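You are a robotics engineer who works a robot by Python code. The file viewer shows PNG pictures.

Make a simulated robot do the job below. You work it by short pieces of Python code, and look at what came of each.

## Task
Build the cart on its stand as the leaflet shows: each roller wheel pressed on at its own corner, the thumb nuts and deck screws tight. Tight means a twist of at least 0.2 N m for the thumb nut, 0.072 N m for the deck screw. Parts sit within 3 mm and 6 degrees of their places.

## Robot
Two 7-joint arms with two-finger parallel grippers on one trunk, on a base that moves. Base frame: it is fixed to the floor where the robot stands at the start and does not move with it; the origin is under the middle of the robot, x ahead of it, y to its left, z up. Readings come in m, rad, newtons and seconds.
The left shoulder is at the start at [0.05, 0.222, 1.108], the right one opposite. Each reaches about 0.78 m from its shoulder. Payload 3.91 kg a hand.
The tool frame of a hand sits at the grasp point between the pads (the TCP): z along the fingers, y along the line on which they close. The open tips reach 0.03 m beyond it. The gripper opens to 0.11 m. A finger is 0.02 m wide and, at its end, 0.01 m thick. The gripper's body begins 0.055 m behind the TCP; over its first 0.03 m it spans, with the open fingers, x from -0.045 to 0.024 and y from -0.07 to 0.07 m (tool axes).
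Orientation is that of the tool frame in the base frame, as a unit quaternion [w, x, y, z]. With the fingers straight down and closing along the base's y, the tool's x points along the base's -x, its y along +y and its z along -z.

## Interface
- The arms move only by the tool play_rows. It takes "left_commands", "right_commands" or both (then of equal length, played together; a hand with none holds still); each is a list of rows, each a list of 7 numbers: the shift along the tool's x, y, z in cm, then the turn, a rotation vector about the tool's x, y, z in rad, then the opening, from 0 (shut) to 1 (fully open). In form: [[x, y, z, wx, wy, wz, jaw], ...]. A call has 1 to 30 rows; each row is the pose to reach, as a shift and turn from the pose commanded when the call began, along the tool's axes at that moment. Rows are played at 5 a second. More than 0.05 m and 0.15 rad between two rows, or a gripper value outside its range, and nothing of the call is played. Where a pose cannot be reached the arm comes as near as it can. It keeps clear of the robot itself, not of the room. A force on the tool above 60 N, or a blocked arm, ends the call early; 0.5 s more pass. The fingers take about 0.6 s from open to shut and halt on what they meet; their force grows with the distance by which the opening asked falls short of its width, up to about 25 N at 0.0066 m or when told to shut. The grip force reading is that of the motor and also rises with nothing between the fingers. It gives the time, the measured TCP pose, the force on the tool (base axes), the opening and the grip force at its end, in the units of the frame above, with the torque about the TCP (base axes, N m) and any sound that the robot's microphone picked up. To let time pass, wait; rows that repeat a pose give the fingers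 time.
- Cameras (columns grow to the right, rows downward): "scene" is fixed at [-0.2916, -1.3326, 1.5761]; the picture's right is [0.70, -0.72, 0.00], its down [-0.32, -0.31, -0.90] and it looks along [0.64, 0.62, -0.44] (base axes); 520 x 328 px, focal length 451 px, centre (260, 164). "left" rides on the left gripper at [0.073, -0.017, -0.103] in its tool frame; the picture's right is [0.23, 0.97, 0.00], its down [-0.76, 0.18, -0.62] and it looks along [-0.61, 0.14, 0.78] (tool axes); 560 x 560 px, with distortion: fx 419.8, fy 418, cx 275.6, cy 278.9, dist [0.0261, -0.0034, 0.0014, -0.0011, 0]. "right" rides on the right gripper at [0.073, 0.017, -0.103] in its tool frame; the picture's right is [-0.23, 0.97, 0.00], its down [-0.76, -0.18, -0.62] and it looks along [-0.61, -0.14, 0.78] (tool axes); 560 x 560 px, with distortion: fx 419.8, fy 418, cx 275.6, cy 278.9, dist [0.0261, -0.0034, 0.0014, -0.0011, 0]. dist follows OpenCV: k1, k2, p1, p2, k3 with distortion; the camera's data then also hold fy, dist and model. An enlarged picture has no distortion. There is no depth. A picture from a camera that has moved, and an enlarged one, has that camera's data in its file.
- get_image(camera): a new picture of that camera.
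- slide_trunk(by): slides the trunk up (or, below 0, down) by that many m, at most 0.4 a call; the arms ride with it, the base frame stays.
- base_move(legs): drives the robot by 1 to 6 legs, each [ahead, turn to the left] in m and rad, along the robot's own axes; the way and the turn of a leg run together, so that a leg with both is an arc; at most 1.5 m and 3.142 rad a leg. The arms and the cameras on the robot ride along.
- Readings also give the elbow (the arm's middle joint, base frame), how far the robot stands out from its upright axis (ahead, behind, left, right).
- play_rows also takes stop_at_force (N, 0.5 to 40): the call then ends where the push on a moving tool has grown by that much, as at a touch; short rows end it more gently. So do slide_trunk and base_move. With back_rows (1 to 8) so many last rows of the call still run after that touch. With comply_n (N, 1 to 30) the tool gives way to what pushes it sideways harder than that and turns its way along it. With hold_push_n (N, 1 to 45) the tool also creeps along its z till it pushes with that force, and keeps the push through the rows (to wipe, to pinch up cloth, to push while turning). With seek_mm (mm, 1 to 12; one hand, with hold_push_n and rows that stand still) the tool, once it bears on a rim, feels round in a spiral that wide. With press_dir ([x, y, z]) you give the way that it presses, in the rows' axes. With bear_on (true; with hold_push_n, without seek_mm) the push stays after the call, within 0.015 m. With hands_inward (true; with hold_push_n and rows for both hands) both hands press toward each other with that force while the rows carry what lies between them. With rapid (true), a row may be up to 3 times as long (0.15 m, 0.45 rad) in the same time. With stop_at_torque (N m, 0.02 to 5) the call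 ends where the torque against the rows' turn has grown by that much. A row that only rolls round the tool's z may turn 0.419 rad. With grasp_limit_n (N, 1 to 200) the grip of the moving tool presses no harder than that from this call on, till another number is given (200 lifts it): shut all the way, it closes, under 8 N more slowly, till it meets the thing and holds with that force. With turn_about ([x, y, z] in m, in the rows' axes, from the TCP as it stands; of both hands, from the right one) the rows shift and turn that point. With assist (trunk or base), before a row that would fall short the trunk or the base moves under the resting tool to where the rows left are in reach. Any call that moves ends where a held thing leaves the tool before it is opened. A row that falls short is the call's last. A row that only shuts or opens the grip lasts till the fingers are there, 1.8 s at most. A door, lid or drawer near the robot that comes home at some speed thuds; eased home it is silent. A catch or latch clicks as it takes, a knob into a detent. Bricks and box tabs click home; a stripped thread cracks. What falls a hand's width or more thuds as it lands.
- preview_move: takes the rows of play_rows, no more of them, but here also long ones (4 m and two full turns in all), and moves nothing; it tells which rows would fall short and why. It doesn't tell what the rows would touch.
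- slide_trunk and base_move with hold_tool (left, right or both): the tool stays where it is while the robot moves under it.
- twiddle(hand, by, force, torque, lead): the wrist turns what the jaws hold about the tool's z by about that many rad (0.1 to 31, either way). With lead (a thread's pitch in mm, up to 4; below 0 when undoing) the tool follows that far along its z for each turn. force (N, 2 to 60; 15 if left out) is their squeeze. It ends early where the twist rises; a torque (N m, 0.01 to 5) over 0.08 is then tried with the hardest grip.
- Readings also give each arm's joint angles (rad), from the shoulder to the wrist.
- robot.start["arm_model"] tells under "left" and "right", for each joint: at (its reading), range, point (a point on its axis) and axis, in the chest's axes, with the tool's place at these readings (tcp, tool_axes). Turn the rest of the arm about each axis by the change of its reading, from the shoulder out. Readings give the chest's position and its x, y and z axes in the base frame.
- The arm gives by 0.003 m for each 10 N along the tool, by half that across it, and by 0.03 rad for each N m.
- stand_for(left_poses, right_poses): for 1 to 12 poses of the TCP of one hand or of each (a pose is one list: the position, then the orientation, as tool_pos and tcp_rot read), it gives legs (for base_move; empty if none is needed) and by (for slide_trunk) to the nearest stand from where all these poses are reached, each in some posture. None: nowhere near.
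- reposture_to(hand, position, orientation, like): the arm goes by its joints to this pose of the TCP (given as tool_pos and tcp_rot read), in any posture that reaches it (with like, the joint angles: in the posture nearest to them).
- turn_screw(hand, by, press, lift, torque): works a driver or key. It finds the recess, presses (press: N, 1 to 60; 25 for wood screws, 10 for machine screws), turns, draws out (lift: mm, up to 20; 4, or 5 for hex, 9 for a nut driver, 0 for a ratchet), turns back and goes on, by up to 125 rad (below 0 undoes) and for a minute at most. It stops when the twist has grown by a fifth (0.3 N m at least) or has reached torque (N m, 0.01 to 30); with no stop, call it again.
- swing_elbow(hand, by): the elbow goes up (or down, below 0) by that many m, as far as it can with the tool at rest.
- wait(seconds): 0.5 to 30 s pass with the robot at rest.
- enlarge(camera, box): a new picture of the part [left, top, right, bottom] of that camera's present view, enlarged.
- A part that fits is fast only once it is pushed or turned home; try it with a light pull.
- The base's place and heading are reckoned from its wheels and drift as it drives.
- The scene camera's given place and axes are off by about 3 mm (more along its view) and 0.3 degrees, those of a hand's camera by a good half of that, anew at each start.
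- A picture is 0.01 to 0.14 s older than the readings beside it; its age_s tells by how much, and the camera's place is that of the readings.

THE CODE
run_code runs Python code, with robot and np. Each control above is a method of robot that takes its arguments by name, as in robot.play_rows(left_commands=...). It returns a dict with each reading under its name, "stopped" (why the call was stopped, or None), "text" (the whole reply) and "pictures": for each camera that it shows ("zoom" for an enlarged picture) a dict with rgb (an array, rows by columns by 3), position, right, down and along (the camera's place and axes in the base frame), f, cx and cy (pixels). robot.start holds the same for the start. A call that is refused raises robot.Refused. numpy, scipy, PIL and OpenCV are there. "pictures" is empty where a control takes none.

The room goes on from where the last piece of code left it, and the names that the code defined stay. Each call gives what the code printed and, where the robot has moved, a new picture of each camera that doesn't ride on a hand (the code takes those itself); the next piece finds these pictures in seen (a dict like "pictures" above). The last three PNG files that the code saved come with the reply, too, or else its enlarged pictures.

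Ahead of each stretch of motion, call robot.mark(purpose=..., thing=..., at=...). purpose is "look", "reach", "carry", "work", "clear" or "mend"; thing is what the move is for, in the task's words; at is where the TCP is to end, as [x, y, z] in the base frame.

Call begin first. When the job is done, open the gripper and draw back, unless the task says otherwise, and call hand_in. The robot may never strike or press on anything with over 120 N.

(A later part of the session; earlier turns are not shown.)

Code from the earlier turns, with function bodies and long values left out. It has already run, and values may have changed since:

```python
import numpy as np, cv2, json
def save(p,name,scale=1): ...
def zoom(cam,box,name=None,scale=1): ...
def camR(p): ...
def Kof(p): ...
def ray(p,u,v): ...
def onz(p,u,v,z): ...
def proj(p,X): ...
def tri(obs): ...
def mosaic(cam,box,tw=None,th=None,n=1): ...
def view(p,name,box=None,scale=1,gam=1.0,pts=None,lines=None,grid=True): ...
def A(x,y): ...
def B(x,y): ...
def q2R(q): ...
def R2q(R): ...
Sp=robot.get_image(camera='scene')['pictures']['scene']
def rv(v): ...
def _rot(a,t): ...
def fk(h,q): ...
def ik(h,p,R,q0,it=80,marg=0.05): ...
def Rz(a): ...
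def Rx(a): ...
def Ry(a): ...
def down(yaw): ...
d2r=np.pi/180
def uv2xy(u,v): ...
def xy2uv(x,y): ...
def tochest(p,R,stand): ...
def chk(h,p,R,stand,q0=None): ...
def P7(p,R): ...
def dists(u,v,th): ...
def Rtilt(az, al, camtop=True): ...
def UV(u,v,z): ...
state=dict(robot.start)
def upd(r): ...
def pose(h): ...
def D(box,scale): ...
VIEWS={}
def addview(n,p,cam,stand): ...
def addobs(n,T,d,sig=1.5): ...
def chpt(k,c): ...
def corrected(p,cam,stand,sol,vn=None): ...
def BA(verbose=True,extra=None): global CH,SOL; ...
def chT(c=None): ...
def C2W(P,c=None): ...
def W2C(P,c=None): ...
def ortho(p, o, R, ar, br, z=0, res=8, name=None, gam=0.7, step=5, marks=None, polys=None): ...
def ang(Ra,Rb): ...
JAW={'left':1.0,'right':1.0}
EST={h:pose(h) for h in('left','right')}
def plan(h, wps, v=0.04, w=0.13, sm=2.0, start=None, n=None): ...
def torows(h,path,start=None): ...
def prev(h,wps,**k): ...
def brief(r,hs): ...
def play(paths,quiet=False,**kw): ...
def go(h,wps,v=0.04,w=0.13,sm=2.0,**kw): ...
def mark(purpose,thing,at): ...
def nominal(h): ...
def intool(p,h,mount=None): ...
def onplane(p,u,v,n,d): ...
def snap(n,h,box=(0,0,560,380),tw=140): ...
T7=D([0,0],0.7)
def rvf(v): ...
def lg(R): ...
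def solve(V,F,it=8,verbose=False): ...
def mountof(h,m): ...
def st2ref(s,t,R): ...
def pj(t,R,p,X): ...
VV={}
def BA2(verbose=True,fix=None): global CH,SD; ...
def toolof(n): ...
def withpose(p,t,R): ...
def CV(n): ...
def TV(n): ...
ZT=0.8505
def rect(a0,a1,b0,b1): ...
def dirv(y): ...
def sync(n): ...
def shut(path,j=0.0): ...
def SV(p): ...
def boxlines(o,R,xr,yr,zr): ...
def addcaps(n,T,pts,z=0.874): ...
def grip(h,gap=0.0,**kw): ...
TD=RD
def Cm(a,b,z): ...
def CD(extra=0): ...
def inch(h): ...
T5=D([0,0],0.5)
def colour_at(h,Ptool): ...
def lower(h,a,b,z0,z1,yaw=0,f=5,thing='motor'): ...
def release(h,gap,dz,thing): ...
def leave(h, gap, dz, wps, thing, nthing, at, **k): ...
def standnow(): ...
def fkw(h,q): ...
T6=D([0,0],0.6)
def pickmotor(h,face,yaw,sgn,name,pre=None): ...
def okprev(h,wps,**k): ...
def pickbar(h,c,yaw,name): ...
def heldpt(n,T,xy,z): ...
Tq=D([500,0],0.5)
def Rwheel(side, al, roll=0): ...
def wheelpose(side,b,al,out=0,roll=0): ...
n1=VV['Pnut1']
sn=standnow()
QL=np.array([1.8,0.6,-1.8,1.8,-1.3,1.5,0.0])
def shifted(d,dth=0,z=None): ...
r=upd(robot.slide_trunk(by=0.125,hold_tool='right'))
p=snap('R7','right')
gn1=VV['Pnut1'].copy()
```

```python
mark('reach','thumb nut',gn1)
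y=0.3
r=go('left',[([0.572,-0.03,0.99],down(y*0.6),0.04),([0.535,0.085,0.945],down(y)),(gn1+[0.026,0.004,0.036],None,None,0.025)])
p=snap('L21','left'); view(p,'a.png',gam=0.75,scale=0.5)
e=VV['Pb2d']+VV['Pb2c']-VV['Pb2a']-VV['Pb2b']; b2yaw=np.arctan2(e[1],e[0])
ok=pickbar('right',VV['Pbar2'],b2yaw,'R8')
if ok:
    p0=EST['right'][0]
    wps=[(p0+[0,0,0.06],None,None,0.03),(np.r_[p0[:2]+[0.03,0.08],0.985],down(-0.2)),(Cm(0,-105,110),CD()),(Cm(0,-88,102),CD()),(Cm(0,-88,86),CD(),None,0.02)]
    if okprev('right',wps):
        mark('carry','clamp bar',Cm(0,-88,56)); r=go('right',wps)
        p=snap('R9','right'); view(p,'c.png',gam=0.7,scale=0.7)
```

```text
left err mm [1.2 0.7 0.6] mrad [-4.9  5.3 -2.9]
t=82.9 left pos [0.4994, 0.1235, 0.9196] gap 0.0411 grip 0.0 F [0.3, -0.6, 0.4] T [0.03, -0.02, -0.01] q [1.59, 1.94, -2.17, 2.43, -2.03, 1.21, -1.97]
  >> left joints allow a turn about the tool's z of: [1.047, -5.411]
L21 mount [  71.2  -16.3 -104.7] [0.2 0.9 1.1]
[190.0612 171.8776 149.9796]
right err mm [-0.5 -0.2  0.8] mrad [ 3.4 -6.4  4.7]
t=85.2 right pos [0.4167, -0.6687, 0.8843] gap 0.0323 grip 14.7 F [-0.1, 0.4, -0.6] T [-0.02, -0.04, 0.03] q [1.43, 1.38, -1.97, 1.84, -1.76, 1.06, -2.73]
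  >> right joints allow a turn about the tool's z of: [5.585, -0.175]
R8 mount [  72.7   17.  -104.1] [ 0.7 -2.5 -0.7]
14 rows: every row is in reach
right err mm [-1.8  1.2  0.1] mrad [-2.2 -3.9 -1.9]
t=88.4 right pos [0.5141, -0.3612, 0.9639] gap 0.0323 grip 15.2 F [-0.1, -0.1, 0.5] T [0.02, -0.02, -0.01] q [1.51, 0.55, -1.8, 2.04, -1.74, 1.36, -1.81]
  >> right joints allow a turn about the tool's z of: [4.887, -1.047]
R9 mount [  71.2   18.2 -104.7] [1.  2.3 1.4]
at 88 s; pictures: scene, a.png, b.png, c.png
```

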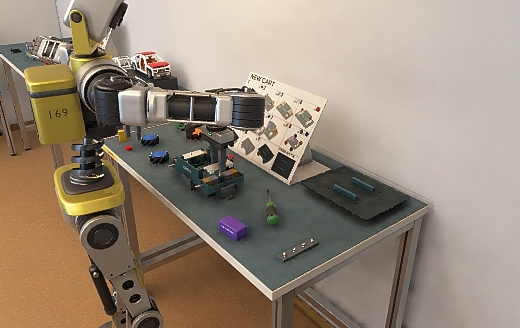

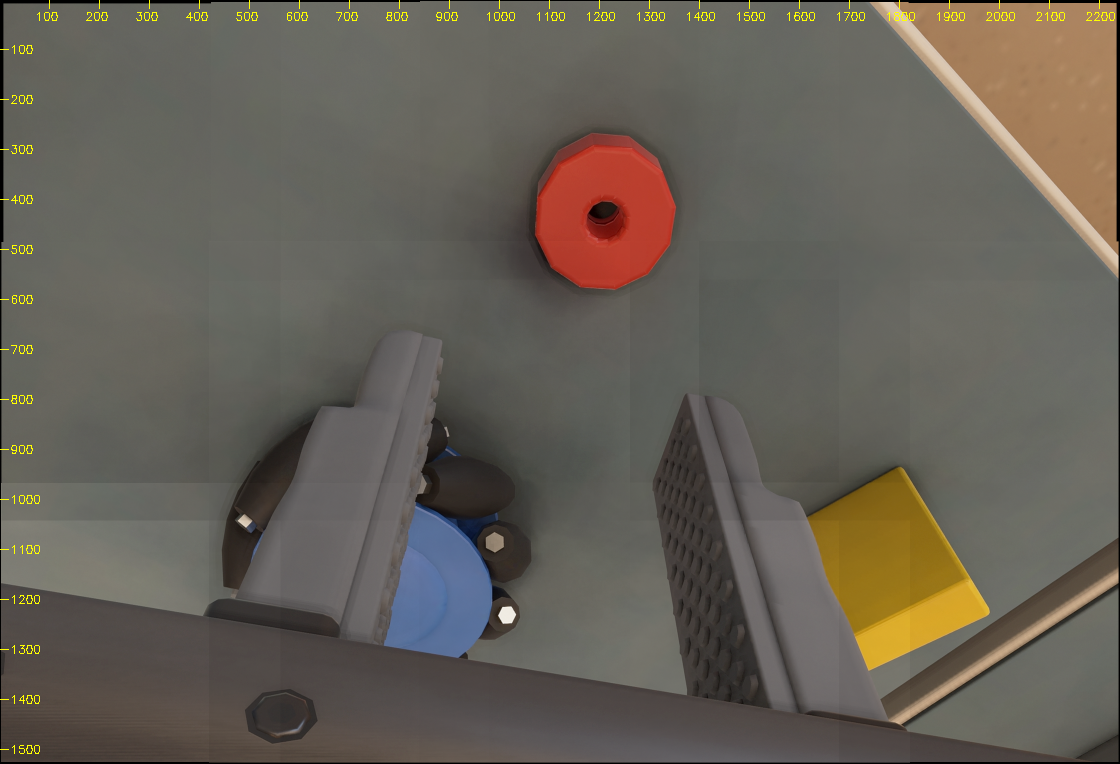

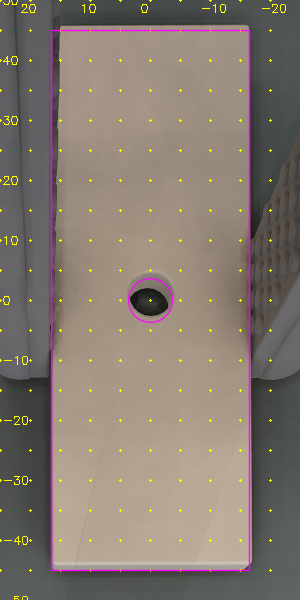

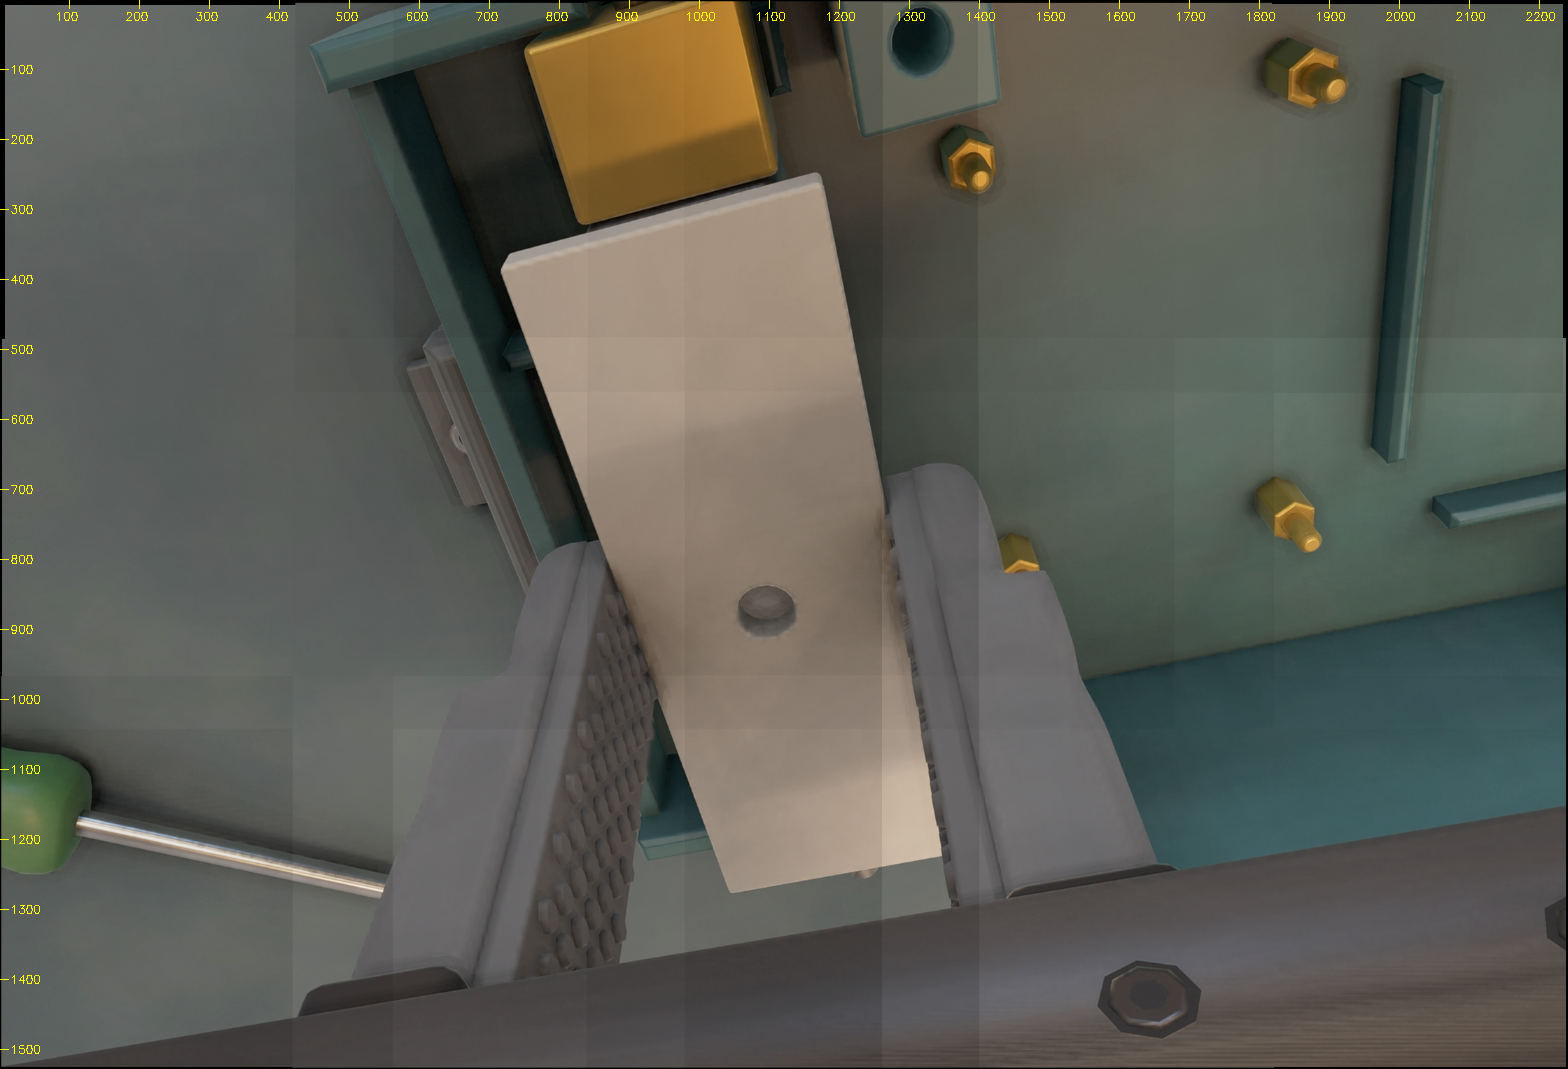

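```python
addobs('R9',T7,dict(brassNL=(1336,89),brassFL=(1311,543),brassNR=(981,179),postNR=(920,40)),1.8)
addobs('L21',T5,dict(nut1=(606,221),y1=(902,467)),2.5); addcaps('L21',T5,[(494,542),(507,615),(245,521)])
BA2(0); sync('R9'); sync('L21'); inch('right')
for zz in (23,23.5): 
    c=np.array([heldpt('R9',T7,xy,zz) for xy in [(501,268),(822,187),(730,892),(767,610)]]); print(zz,c.round(2).tolist())
hx=heldpt('R9',T7,(767,610),23.3)
r=lower('right',hx[0],-88.1-hx[1],78,53,f=4,thing='clamp bar')
p=snap('R10','right'); view(p,'a.png',[500,0,2240,1400],gam=0.7,scale=0.5)
```

```text
tool in chassis [ -1.72 -86.08  86.87] rot deg [-0.03 -0.2  -0.05]
23 [[43.8, -16.75, 23.0], [43.56, 16.3, 23.0], [-45.74, -16.3, 23.0], [-0.89, 0.1, 23.0]]
23.5 [[43.7, -16.88, 23.5], [43.46, 16.29, 23.5], [-46.2, -16.44, 23.5], [-1.17, 0.03, 23.5]]
right err mm [ 0.  -1.3  5.1] mrad [ 4.  -0.3  0.3]
STOPPED stopped in row 8 (right hand): the force on the tool changed by as much as was asked; the commanded pose now lies on the row's line, as far along as the tool got
t=90.7 right pos [0.5148, -0.3637, 0.9359] gap 0.0323 grip 14.9 F [-0.5, -0.2, -0.3] T [0.01, -0.03, 0.02] q [1.45, 0.55, -1.84, 2.0, -1.8, 1.31, -1.83]
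  >> right joints allow a turn about the tool's z of: [5.061, -1.222] | stopped in row 8 (right hand): the force on the tool changed by as much as was asked; the commanded pose now lies on the row's line, as far along as the tool got
tool in chassis [ -0.89 -89.44  58.06] rot deg [0.23 0.01 0.01]
R10 mount [  72.    17.  -102.4] [ 3.2 -0.1  2.7]
at 91 s; pictures: scene, a.png
```

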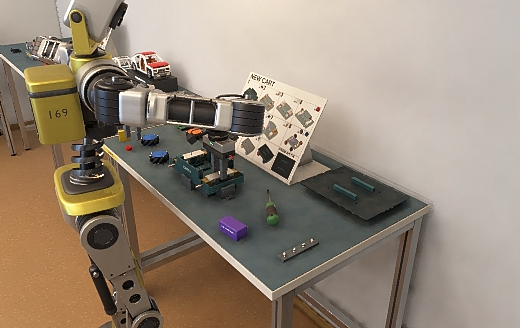

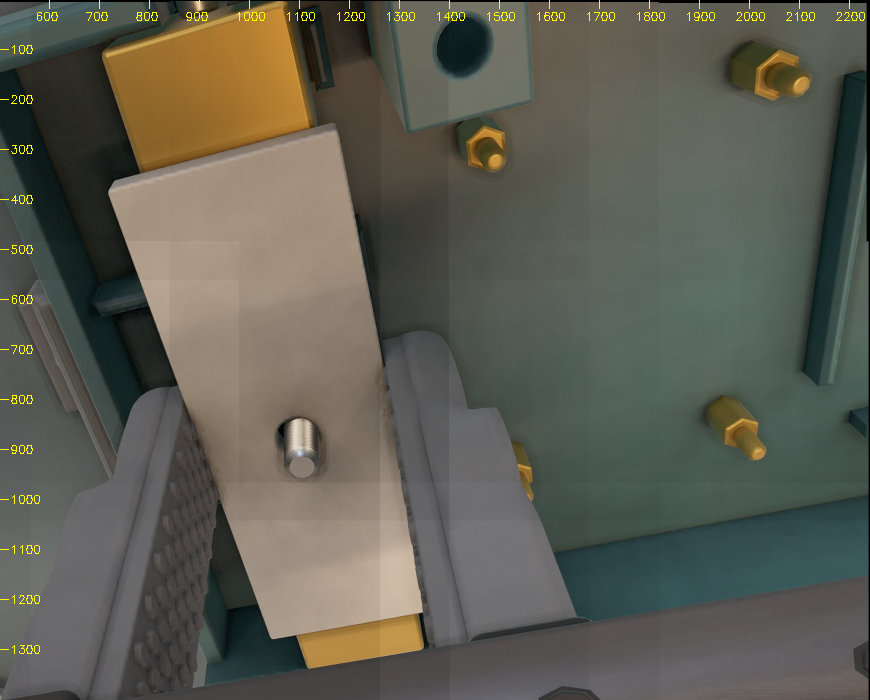

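```python
addobs('R10',Tq,dict(studR=(302,467),brassNL=(801,85),brassFL=(758,452),brassNR=(495,160),postNR=(463,46)),2.2); BA2(0); sync('R10'); inch('right')
gn2=VV['Pnut2'].copy(); gn2[2]=ZT+0.0325
wps=[(Cm(100,20,118),down(-0.2),0.038),(gn2+[-0.005,-0.005,0.085],None),(gn2+[0,0,0.04],None,None,0.025)]
if okprev('right',[(EST['right'][0]+[0,0,0.06],None)]+wps+[(gn2,None)]):
    r=leave('right',0.041,0.06,wps,'clamp bar','thumb nut',gn2)
    p=snap('R11','right'); view(p,'a.png',gam=0.75,scale=0.5)
    ortho(CV('R11'),VV['Pnut2'],Rz(-0.2),(-18,18),(-18,18),res=12,name='b.png',marks=[(0,0,12)])
```

```text
tool in chassis [ -0.58 -89.19  57.04] rot deg [ 0.29  0.07 -0.02]
12 rows: every row is in reach
right err mm [-2.2  1.1 -1.1] mrad [-9.6  5.   1.7]
t=94.0 right pos [0.687, -0.2145, 0.9219] gap 0.0379 grip 0.2 F [-0.6, 0.9, 0.1] T [0.02, 0.02, 0.0] q [1.37, -0.25, -1.74, 0.83, -1.64, 1.36, -2.15]
  >> right joints allow a turn about the tool's z of: [5.061, -0.698]
R11 mount [  72.9   17.4 -103.5] [0.8 1.9 2.3]
at 94 s; pictures: scene, a.png, b.png
```

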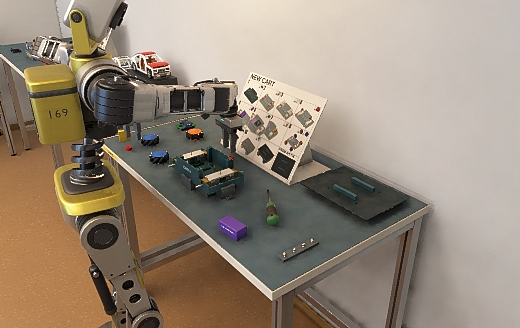

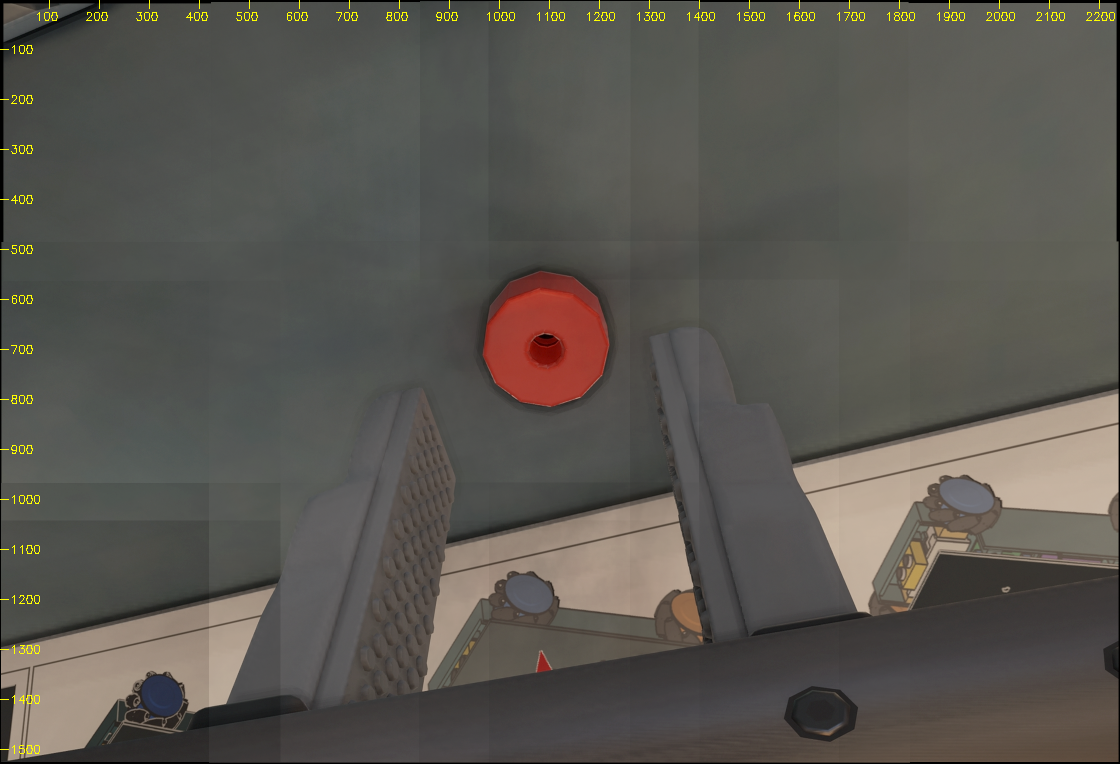

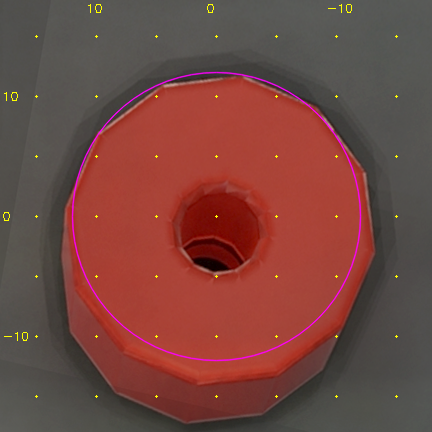

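```python
for n,b_ in (('L15',88.1),('R5',-88.1),('L19',88.1),('R10',-88.1)):
    q=CV(n); zs=np.arange(34,42,0.05); prof=[]
    c=Cm(0,b_,38); d=q['position']-c; d[2]=0; d/=np.linalg.norm(d)
    P=np.array([Cm(0,b_,zz)+d*0.0029 for zz in zs]); uv=proj(q,P).astype(np.float32)
    g_=cv2.remap(q['rgb'].astype(np.float32).mean(2),uv[None,:,0].copy(),uv[None,:,1].copy(),cv2.INTER_CUBIC)[0]; g_-=np.polyval(np.polyfit(zs,g_,2),zs)
    ps=np.arange(0.5,2,0.01); a=[abs((g_*np.hanning(len(zs))*np.exp(2j*np.pi*zs/pp)).sum()) for pp in ps]; print(n,ps[np.argmax(a)],max(a))
view(VIEWS['R5']['p'],'a.png',[1100,1090,1240,1300],4)
```

```text
L15 0.8300000000000003 285.19763552660373
R5 1.2500000000000007 319.3280222693386
L19 1.9900000000000013 104.9453322599605
R10 1.0900000000000005 127.59475354390239
at 94 s; pictures: a.png
```

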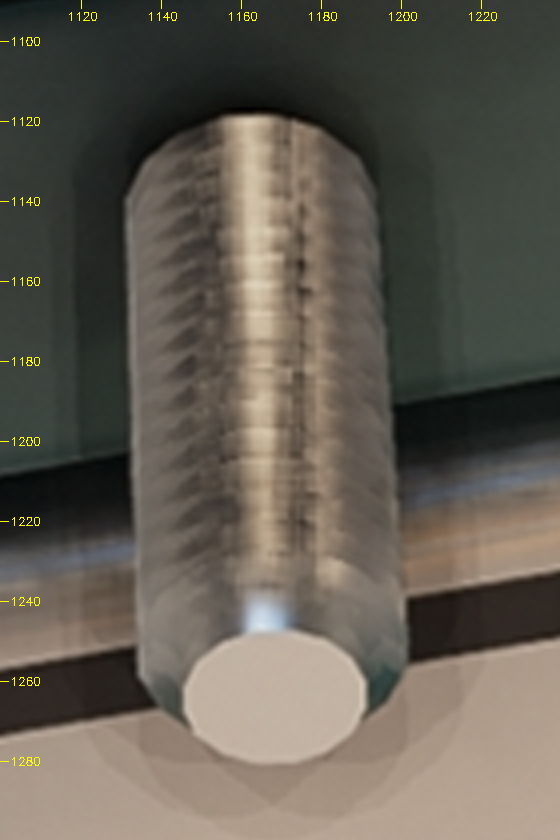

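```python
sync('R11')
def picknut(h,c,yaw,name,pre=[]):
    g=c.copy(); g[2]=ZT+0.0328; mark('reach','thumb nut',g)
    go(h,pre+[(g,down(yaw),None,0.02)],quiet=True)
    cc=colour_at(h,[0.006,0,0.0205]); print(cc)
    if cc[0]<1.8*cc[1]: print('not there'); return False
    grip(h,0,grasp_limit_n=15)
    snap(name,h,(210,120,350,260),140)
    ortho(TV(name),np.zeros(3),TD,(-18,18),(-18,18),z=-20.5,res=12,name='b.png',marks=[(0,0,12.7),(0,0,3.6)])
    return 0.022<state[h+'_finger_gap']<0.028
c=VV['Pnut2']+Rz(-0.2)@[-0.0011,-0.0003,0]
ok=picknut('right',c,-0.087,'R12')
if ok:
    p0=EST['right'][0]
    wps=[(p0+[-0.005,0,0.085],None,None,0.03),(Cm(105,45,115),CD()),(Cm(10,-75,112),CD()),(Cm(0,-88,102),CD()),(Cm(0,-88,88),CD(),None,0.02)]
    if okprev('right',wps):
        mark('carry','thumb nut',Cm(0,-88,76)); r=go('right',wps)
        p=snap('R13','right'); view(p,'c.png',gam=0.7,scale=0.7)
```

```text
[108.5918  29.3878  22.3265]
right err mm [ 2.9 -1.7 -0.9] mrad [ 5.7 -6.3  1. ]
t=96.4 right pos [0.6909, -0.2173, 0.8824] gap 0.0242 grip 14.8 F [0.4, -0.2, -0.7] T [0.03, 0.0, -0.01] q [1.29, -0.28, -1.78, 0.72, -1.66, 1.28, -2.32]
  >> right joints allow a turn about the tool's z of: [5.236, -0.524]
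R12 mount [  72.8   16.7 -103. ] [-1.7  1.8 -2.2]
12 rows: every row is in reach
right err mm [ 2.2 -4.1 -1.8] mrad [4.1 1.7 0.3]
t=99.1 right pos [0.518, -0.3665, 0.9641] gap 0.0242 grip 14.3 F [0.0, 0.2, -0.6] T [0.01, -0.01, 0.0] q [1.5, 0.56, -1.78, 2.02, -1.74, 1.37, -1.85]
  >> right joints allow a turn about the tool's z of: [4.887, -1.047]
R13 mount [  71.8   17.9 -104. ] [-0.9  2.3  0. ]
at 99 s; pictures: scene, b.png, c.png
```

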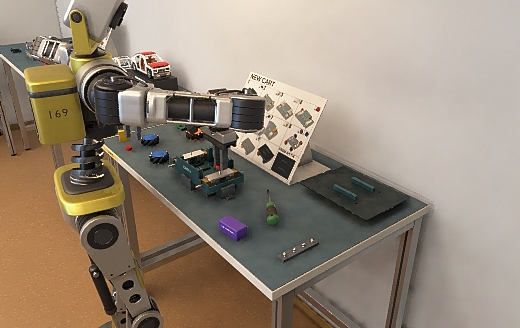

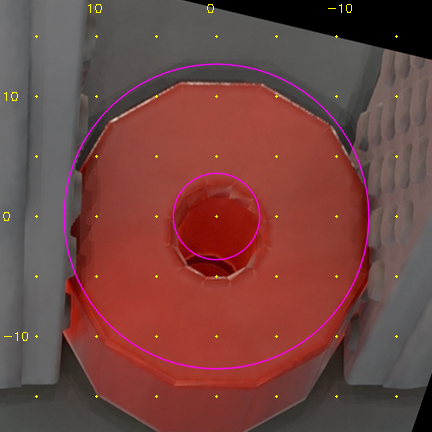

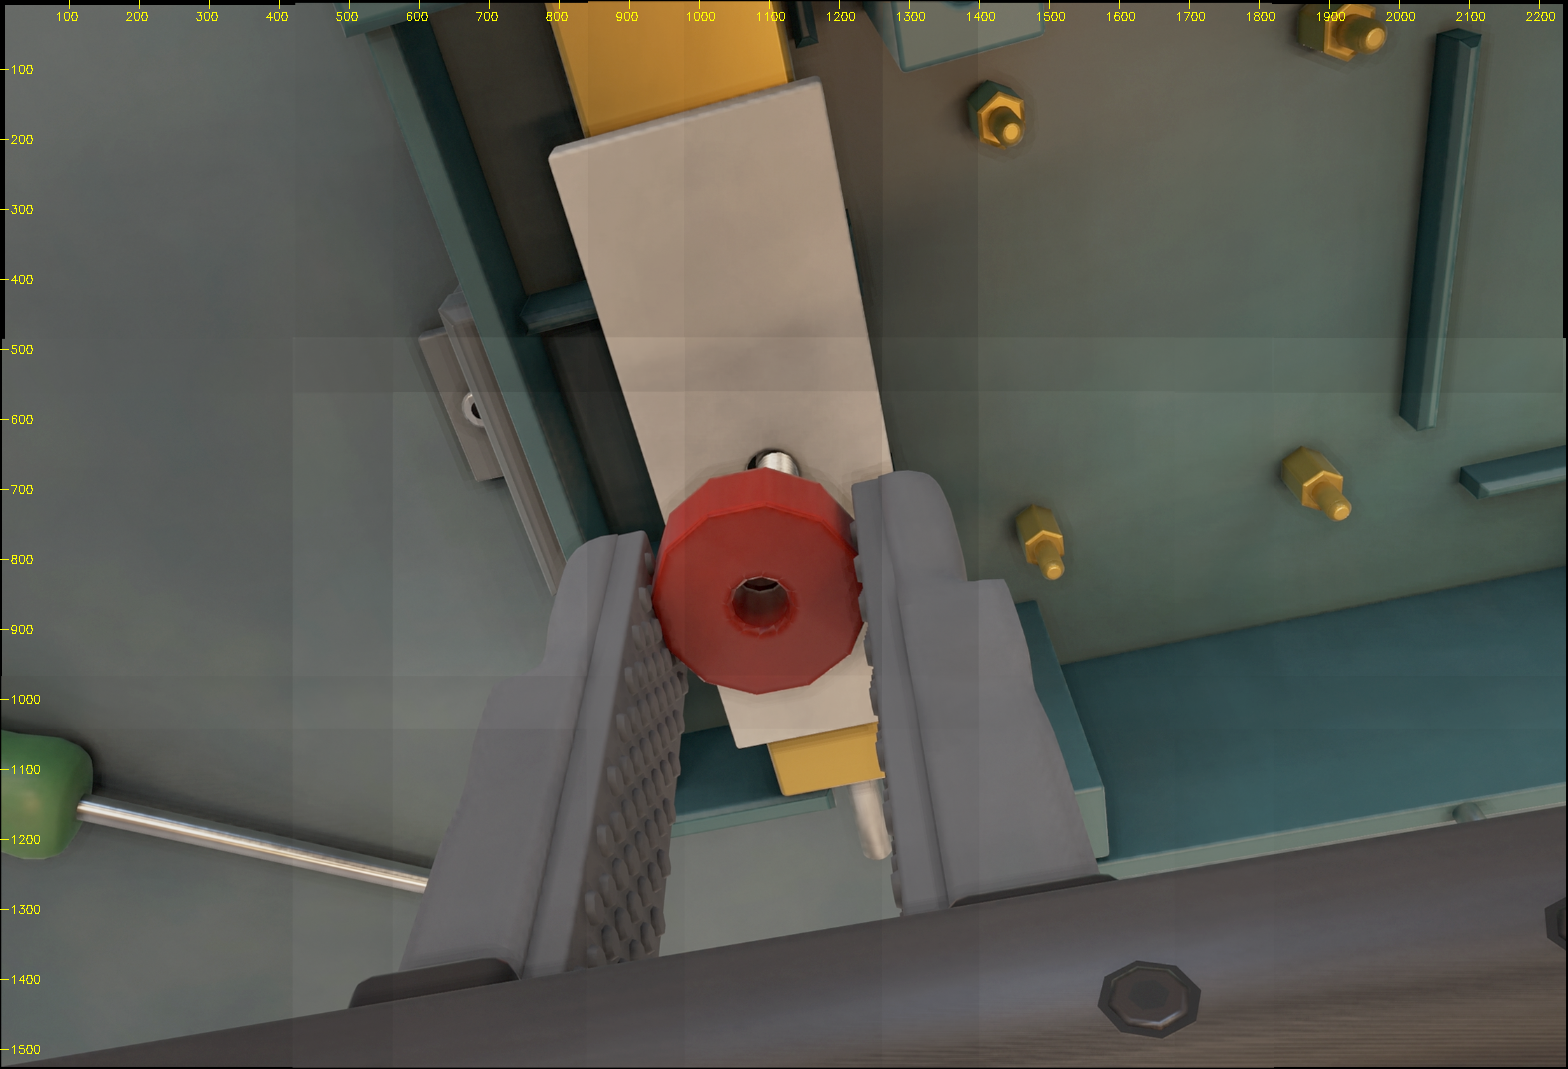

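```python
addobs('R13',T7,dict(brassNL=(1371,38),brassFL=(1340,512),brassNR=(1010,132),brassFR=(1053,572)),1.8); BA2(0); sync('R13'); inch('right')
hx=heldpt('R13',T7,(761,603),20.7); print(hx); hx=np.array([1.45,0.1])
r=lower('right',hx[0],-88.1-hx[1],82,68,f=3,thing='thumb nut')
p=snap('R14','right'); view(p,'a.png',[700,0,2240,1200],gam=0.7,scale=0.6)
```

```text
tool in chassis [  3.13 -90.68  86.87] rot deg [0.29 0.1  0.07]
[ 1.5101 -0.049  20.7   ]
right err mm [-0.1  0.8  7.2] mrad [-2.4 -5.9  2.3]
STOPPED stopped in row 5 (right hand): the force on the tool changed by as much as was asked; the commanded pose now lies on the row's line, as far along as the tool got
t=100.5 right pos [0.5171, -0.362, 0.9531] gap 0.024 grip 13.9 F [-0.2, -0.3, -0.1] T [-0.01, -0.01, 0.02] q [1.49, 0.55, -1.81, 2.01, -1.77, 1.34, -1.83]
  >> right joints allow a turn about the tool's z of: [4.887, -1.222] | stopped in row 5 (right hand): the force on the tool changed by as much as was asked; the commanded pose now lies on the row's line, as far along as the tool got
tool in chassis [  1.24 -87.37  75.18] rot deg [-0.09 -0.35  0.13]
R14 mount [  71.8   16.6 -103.4] [1.9 2.  0.5]
at 101 s; pictures: scene, a.png
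```

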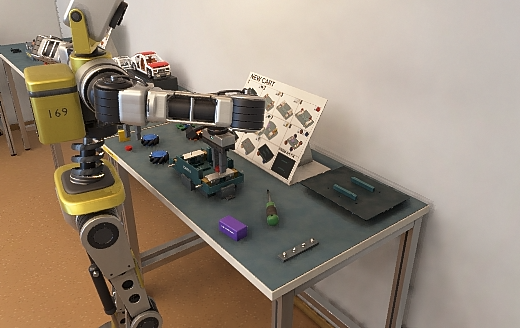

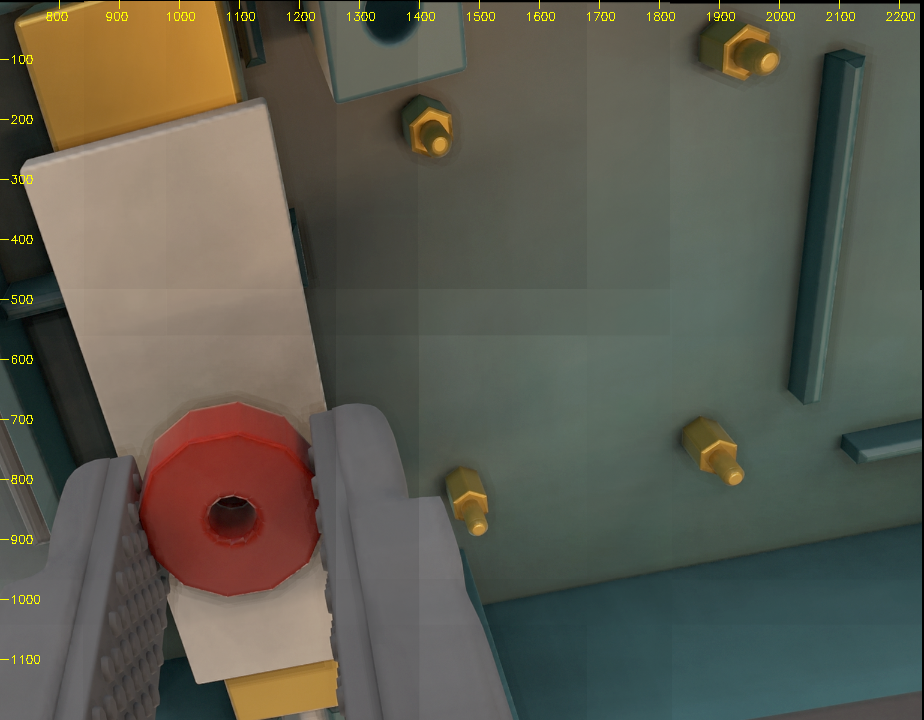

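```python
Tr=D([700,0],0.6)
addobs('R14',Tr,dict(brassNL=(768,62),brassFL=(734,477),brassNR=(439,145),brassFR=(478,528)),2); BA2(0); sync('R14'); inch('right')
t,R=EST['right']; print('nut centre',W2C(t+R@np.array([0.00145,0.0001,0.0328]))*1000)
```

```text
tool in chassis [  1.48 -87.46  75.94] rot deg [-0.02 -0.34  0.18]
nut centre [  0.2302 -87.3713  43.1343]
at 101 s; pictures: none, as the robot has not moved
```

```python
mark('work','thumb nut',Cm(0,-88,66))
angs=[0,0.1,0.35]+list(np.arange(0.7,4.3,0.35))+[4.35]
rows=[[0.02,-0.07,0,0,0,float(a),0] for a in angs]
r=upd(robot.play_rows(right_commands=rows,turn_about=[0.00145,0.0001,0.03],hold_push_n=3,stop_at_torque=0.15)); brief(r,['right']); EST['right']=pose('right'); inch('right')
p=snap('R15','right'); view(p,'a.png',gam=0.7,scale=0.6)
```

```text
t=104.0 right pos [0.5152, -0.3611, 0.9481] gap 0.0238 grip 14.0 F [0.6, 1.1, 1.8] T [-0.01, 0.1, 0.01] q [1.09, 0.55, -1.4, 2.01, -1.98, 1.66, 2.43]
  >> right joints allow a turn about the tool's z of: [0.698, -5.585]
tool in chassis [ -0.75 -86.72  70.24] rot deg [ -0.14   0.13 110.73]
R15 mount [  71.5   15.9 -103.8] [0.5 0.1 0. ]
at 104 s; pictures: scene, a.png
```

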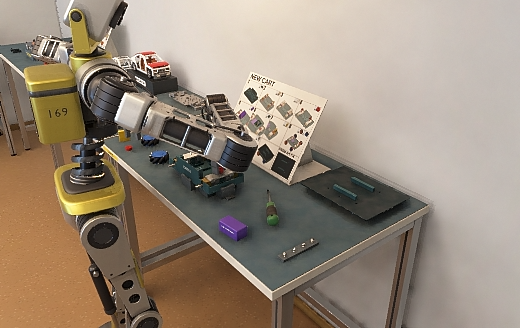

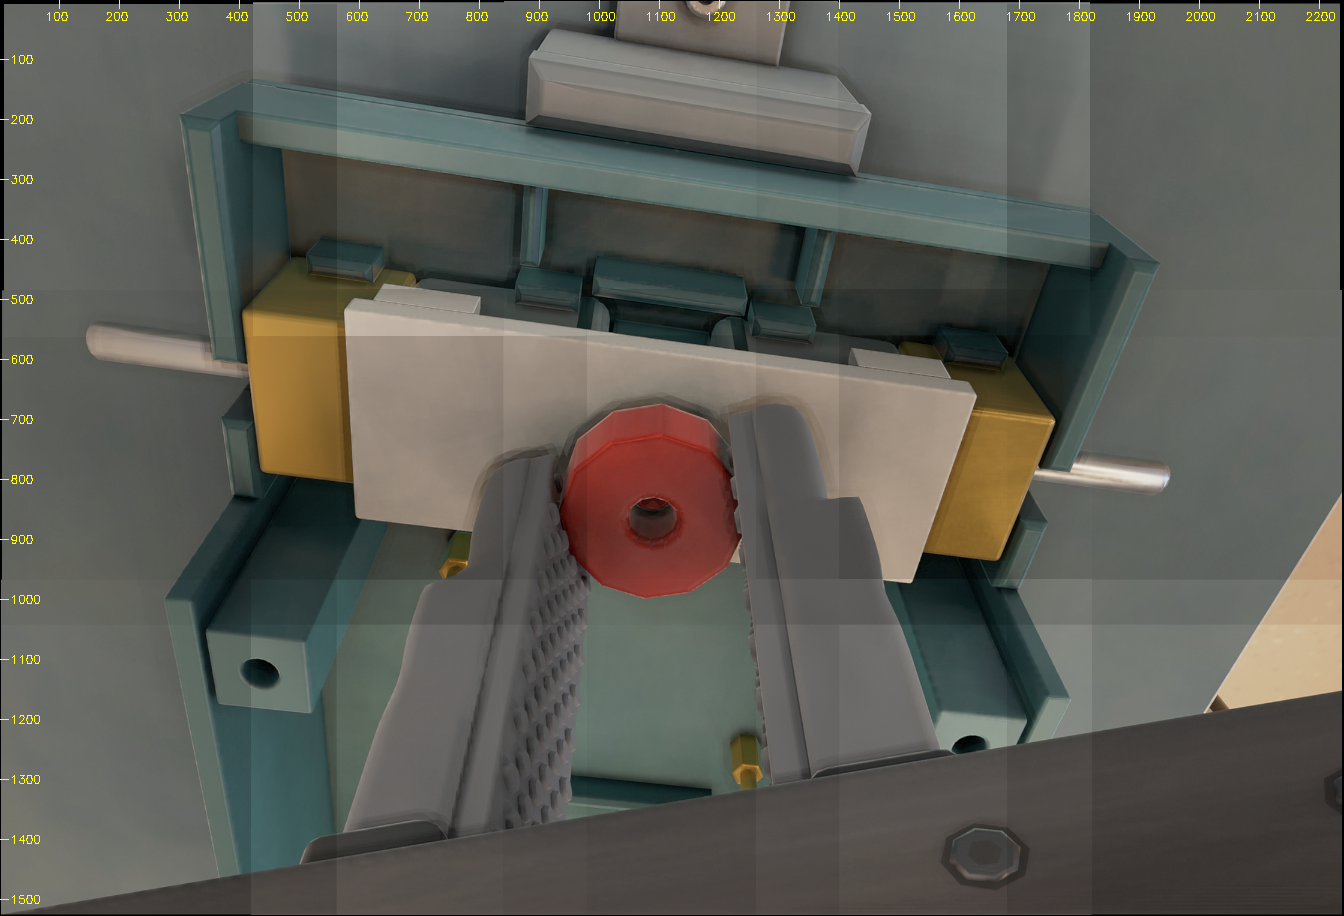

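```python
addobs('R15',T6,dict(postFR=(260,673),cFR=(249,81),cNR=(1098,213)),2); BA2(0); sync('R15'); inch('right')
t,R=EST['right']; print('nut centre',W2C(t+R@np.array([0.00145,0.0001,0.0328]))*1000)
j=0.032/0.11
rows=[[0,0,0,0,0,0,j]]+[[0.145,0.01,0,0,0,float(a),j] for a in [-0.14]+list(np.linspace(-0.14,-2.618,8)[1:])]
r=upd(robot.play_rows(right_commands=rows)); JAW['right']=j
r=upd(robot.twiddle(hand='right',by=12,force=15,torque=0.3,lead=1.25)); brief(r,['right']); EST['right']=pose('right'); inch('right')
p=snap('R16','right'); view(p,'a.png',gam=0.7,scale=0.6)
z=SV(zoom('scene',[180,150,266,204])); view(z,'b.png',[130,60,400,250],4,gam=0.7)
```

```text
tool in chassis [ -0.42 -86.3   69.83] rot deg [ -0.29   0.09 111.03]
nut centre [  0.0942 -87.808   37.0404]
t=142.3 right pos [0.5163, -0.3622, 0.9454] gap 0.0383 grip 0.0 F [-0.7, 0.5, -0.7] T [0.02, 0.0, 0.01] q [0.9, 0.51, -1.18, 2.0, -2.1, 1.82, 2.31]
  >> fingers rolled: 12.008 | strokes: 5
tool in chassis [  0.51 -87.69  67.1 ] rot deg [  0.12   0.28 112.79]
R16 mount [  73.5   17.3 -104.1] [ 2.2 -2.7 -1.1]
at 142 s; pictures: scene, a.png, b.png
```

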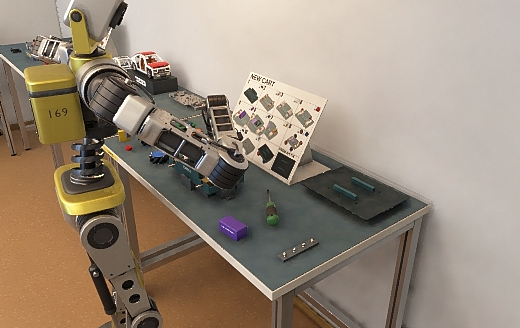

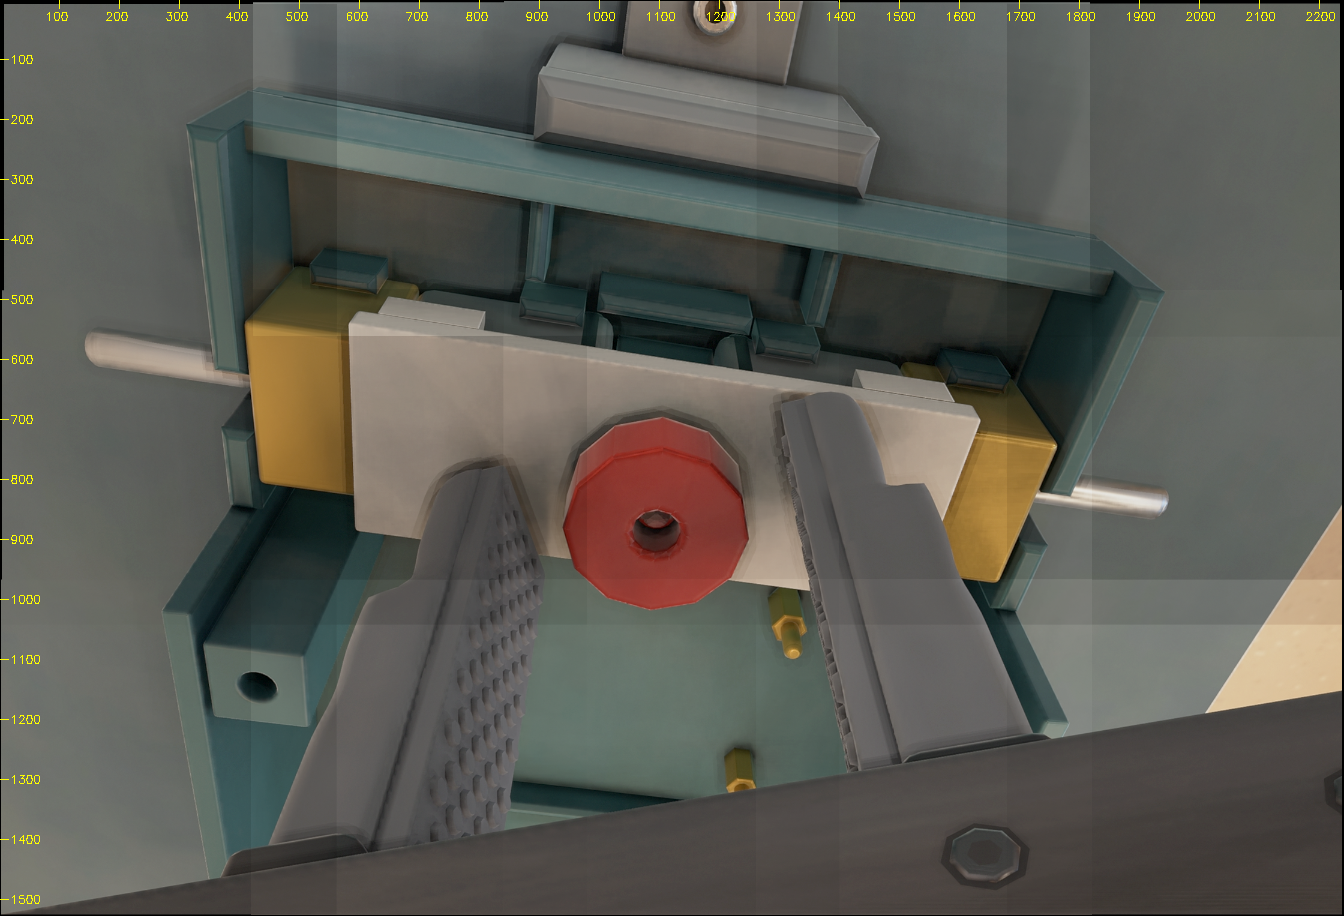

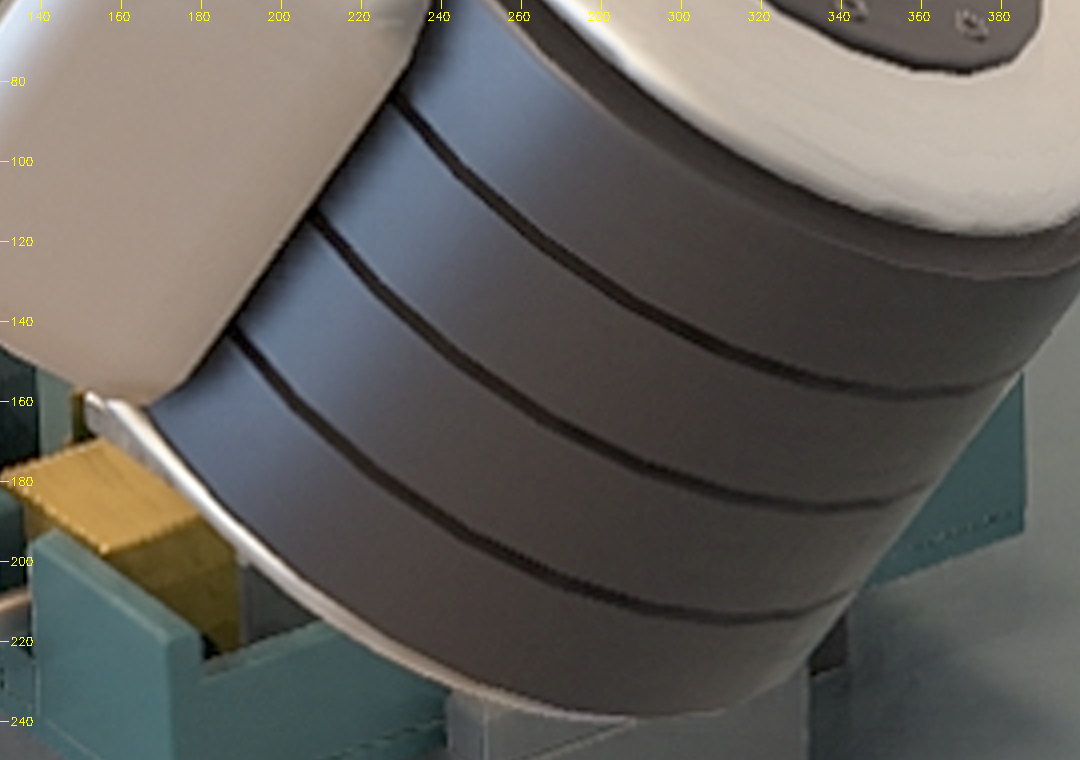

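```python
addobs('R16',T6,dict(postFR=(257,686),cFR=(257,89),cNR=(1101,238),brassNR=(793,653),sscrR=(716,14)),2); BA2(0); sync('R16'); inch('right')
def axisz(n,uv,a,b):
    o,d=ray(CV(n),*uv); o=W2C(o); d=chT()[1].T@d; t=((np.array([a,b])/1000-o[:2])@d[:2])/(d[:2]@d[:2]); return np.round((o+t*d)*1000,2)
print(axisz('R15',T6(652,519),0,-88.1),axisz('R16',T6(656,531),0,-88.1),state['right_elbow'])
r=upd(robot.twiddle(hand='right',by=20,force=15,torque=0.3,lead=1.25)); brief(r,['right']); EST['right']=pose('right'); inch('right')
p=snap('R17','right'); view(p,'a.png',gam=0.7,scale=0.6)
```

```text
tool in chassis [  0.57 -88.46  67.98] rot deg [ -0.02   0.22 112.76]
[  0.27 -88.07  50.32] [  0.33 -88.05  47.86] [0.3532, -0.5893, 1.0753]
t=191.3 right pos [0.5143, -0.3625, 0.9469] gap 0.0382 grip 0.0 F [-1.2, 0.4, 0.2] T [0.0, 0.05, 0.02] q [1.09, 0.56, -1.41, 2.0, -1.98, 1.66, 0.5]
  >> fingers rolled: 9.844 | strokes: 6 | stopped: the twist at the wrist rose to the torque asked for
tool in chassis [ -1.48 -88.26  68.56] rot deg [   0.05   -0.74 -138.92]
R17 mount [  74.2   17.8 -101.2] [ 0.3  0.  -2.9]
at 191 s; pictures: scene, a.png
```

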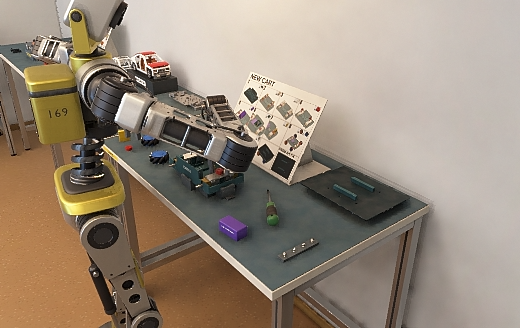

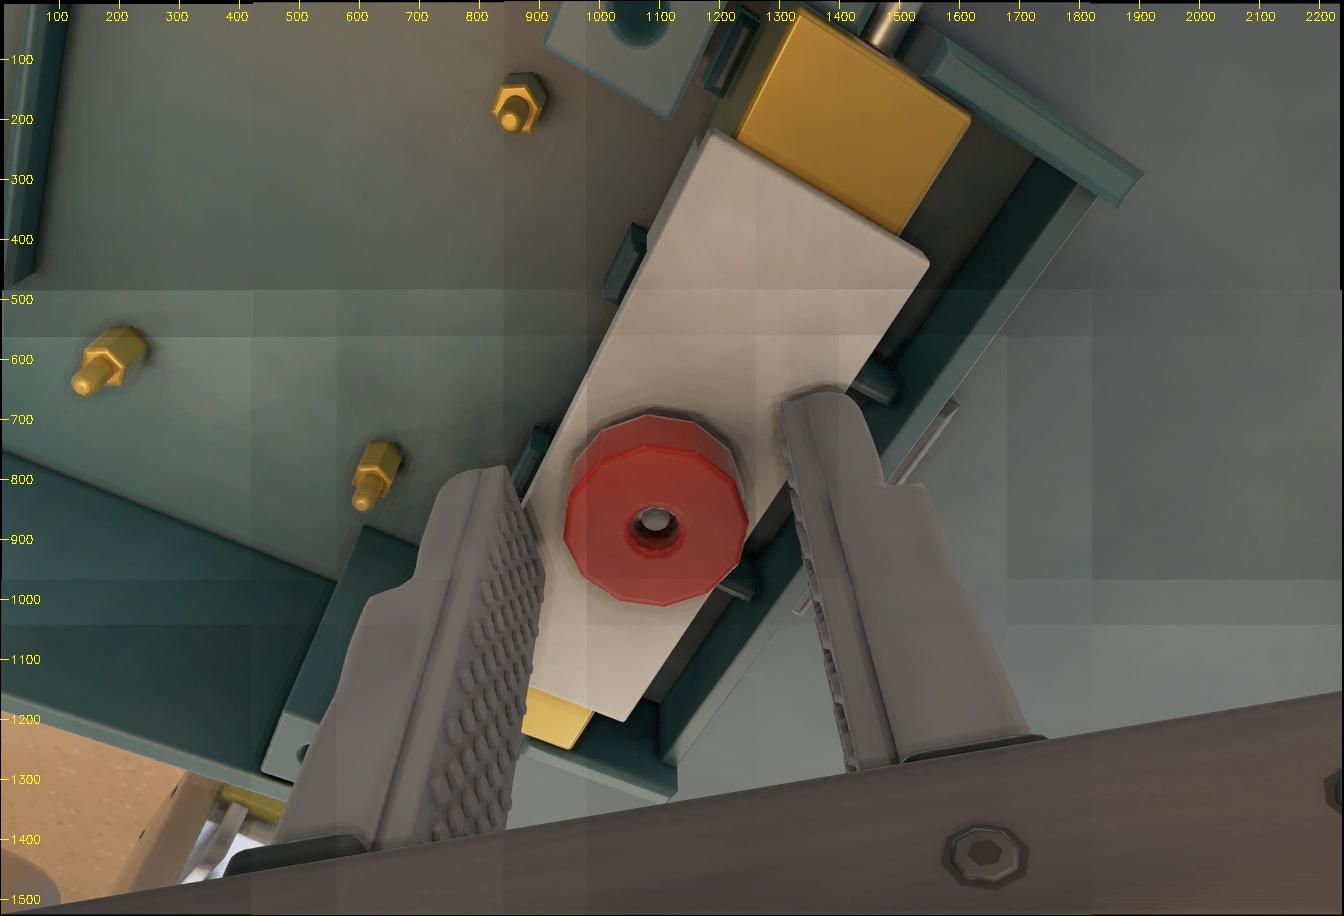

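```python
addobs('R17',T6,dict(brassFR=(511,122),brassNR=(362,503),brassNL=(83,385)),2); BA2(0); sync('R17'); inch('right'); print(axisz('R17',T6(655,530),0,-88.1))
Tb9=D([50,0],0.9)
cb=[tri([(CV('R1'),*Tb9(*a)),(CV('S0'),*b_)]) for a,b_ in [((564,356),(767,794)),((978,64),(657,731)),((1116,322),(720,697)),((713,581),(830,762))]]
for c in cb: print(c)
P=np.array([c[0] for c in cb]); bc=P.mean(0); e=P[1]+P[2]-P[0]-P[3]; byaw=np.arctan2(e[1],e[0]); print(bc,byaw/d2r,np.linalg.norm(e)/2,np.linalg.norm(P[2]+P[3]-P[0]-P[1])/2)
ortho(CV('R1'),bc,Rz(byaw),(-50,50),(-30,30),res=5,name='a.png');
```

```text
tool in chassis [  0.09 -87.9   67.3 ] rot deg [   0.01   -0.68 -138.81]
[  0.02 -88.14  47.47]
(array([ 0.3713, -0.5979,  0.8834]), [0.33, 0.33])
(array([ 0.372 , -0.5241,  0.881 ]), [0.07, 0.07])
(array([ 0.4101, -0.5243,  0.8818]), [0.09, 0.09])
(array([ 0.409 , -0.5988,  0.8824]), [0.01, 0.01])
[ 0.3906 -0.5613  0.8822] 89.30624855454231 0.07420526497783364 0.03787638049941839
at 191 s; pictures: a.png
```

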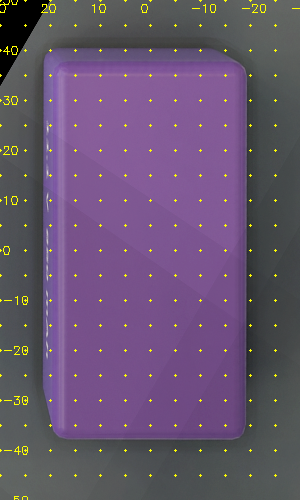

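```python
def szoom(X,n=3):
    q=SV(seen['scene']) if 'seen' in globals() and 'scene' in seen else SV(Sp); u,v=proj(q,X)[0]
    l=int(np.clip(u-43,0,434)); t=int(np.clip(v-27,0,274)); return SV(mosaic('scene',[l,t,l+86,t+54],n=n))
def sview(X,name,half=60,scale=6,**k):
    z=szoom(X); u,v=proj(z,X)[0]; box=[int(u-half),int(v-half*0.7),int(u+half),int(v+half*0.7)]; view(z,name,box,scale,gam=0.6,**k); return z,D(box,scale)
def circ(c,r,R=np.eye(3),n=24): return [c+R@np.array([r*np.cos(a),r*np.sin(a),0]) for a in np.linspace(0,2*np.pi,n+1)]
z1,T1=sview(Cm(0,-88.1,42),'a.png',50,8,lines=[circ(Cm(0,-88.1,47.2),0.0128)])
z2,T2=sview(VV['Pnut1'],'b.png',50,8,lines=[circ(VV['Pnut1'],0.0128)])
```

```text
at 191 s; pictures: a.png, b.png
```

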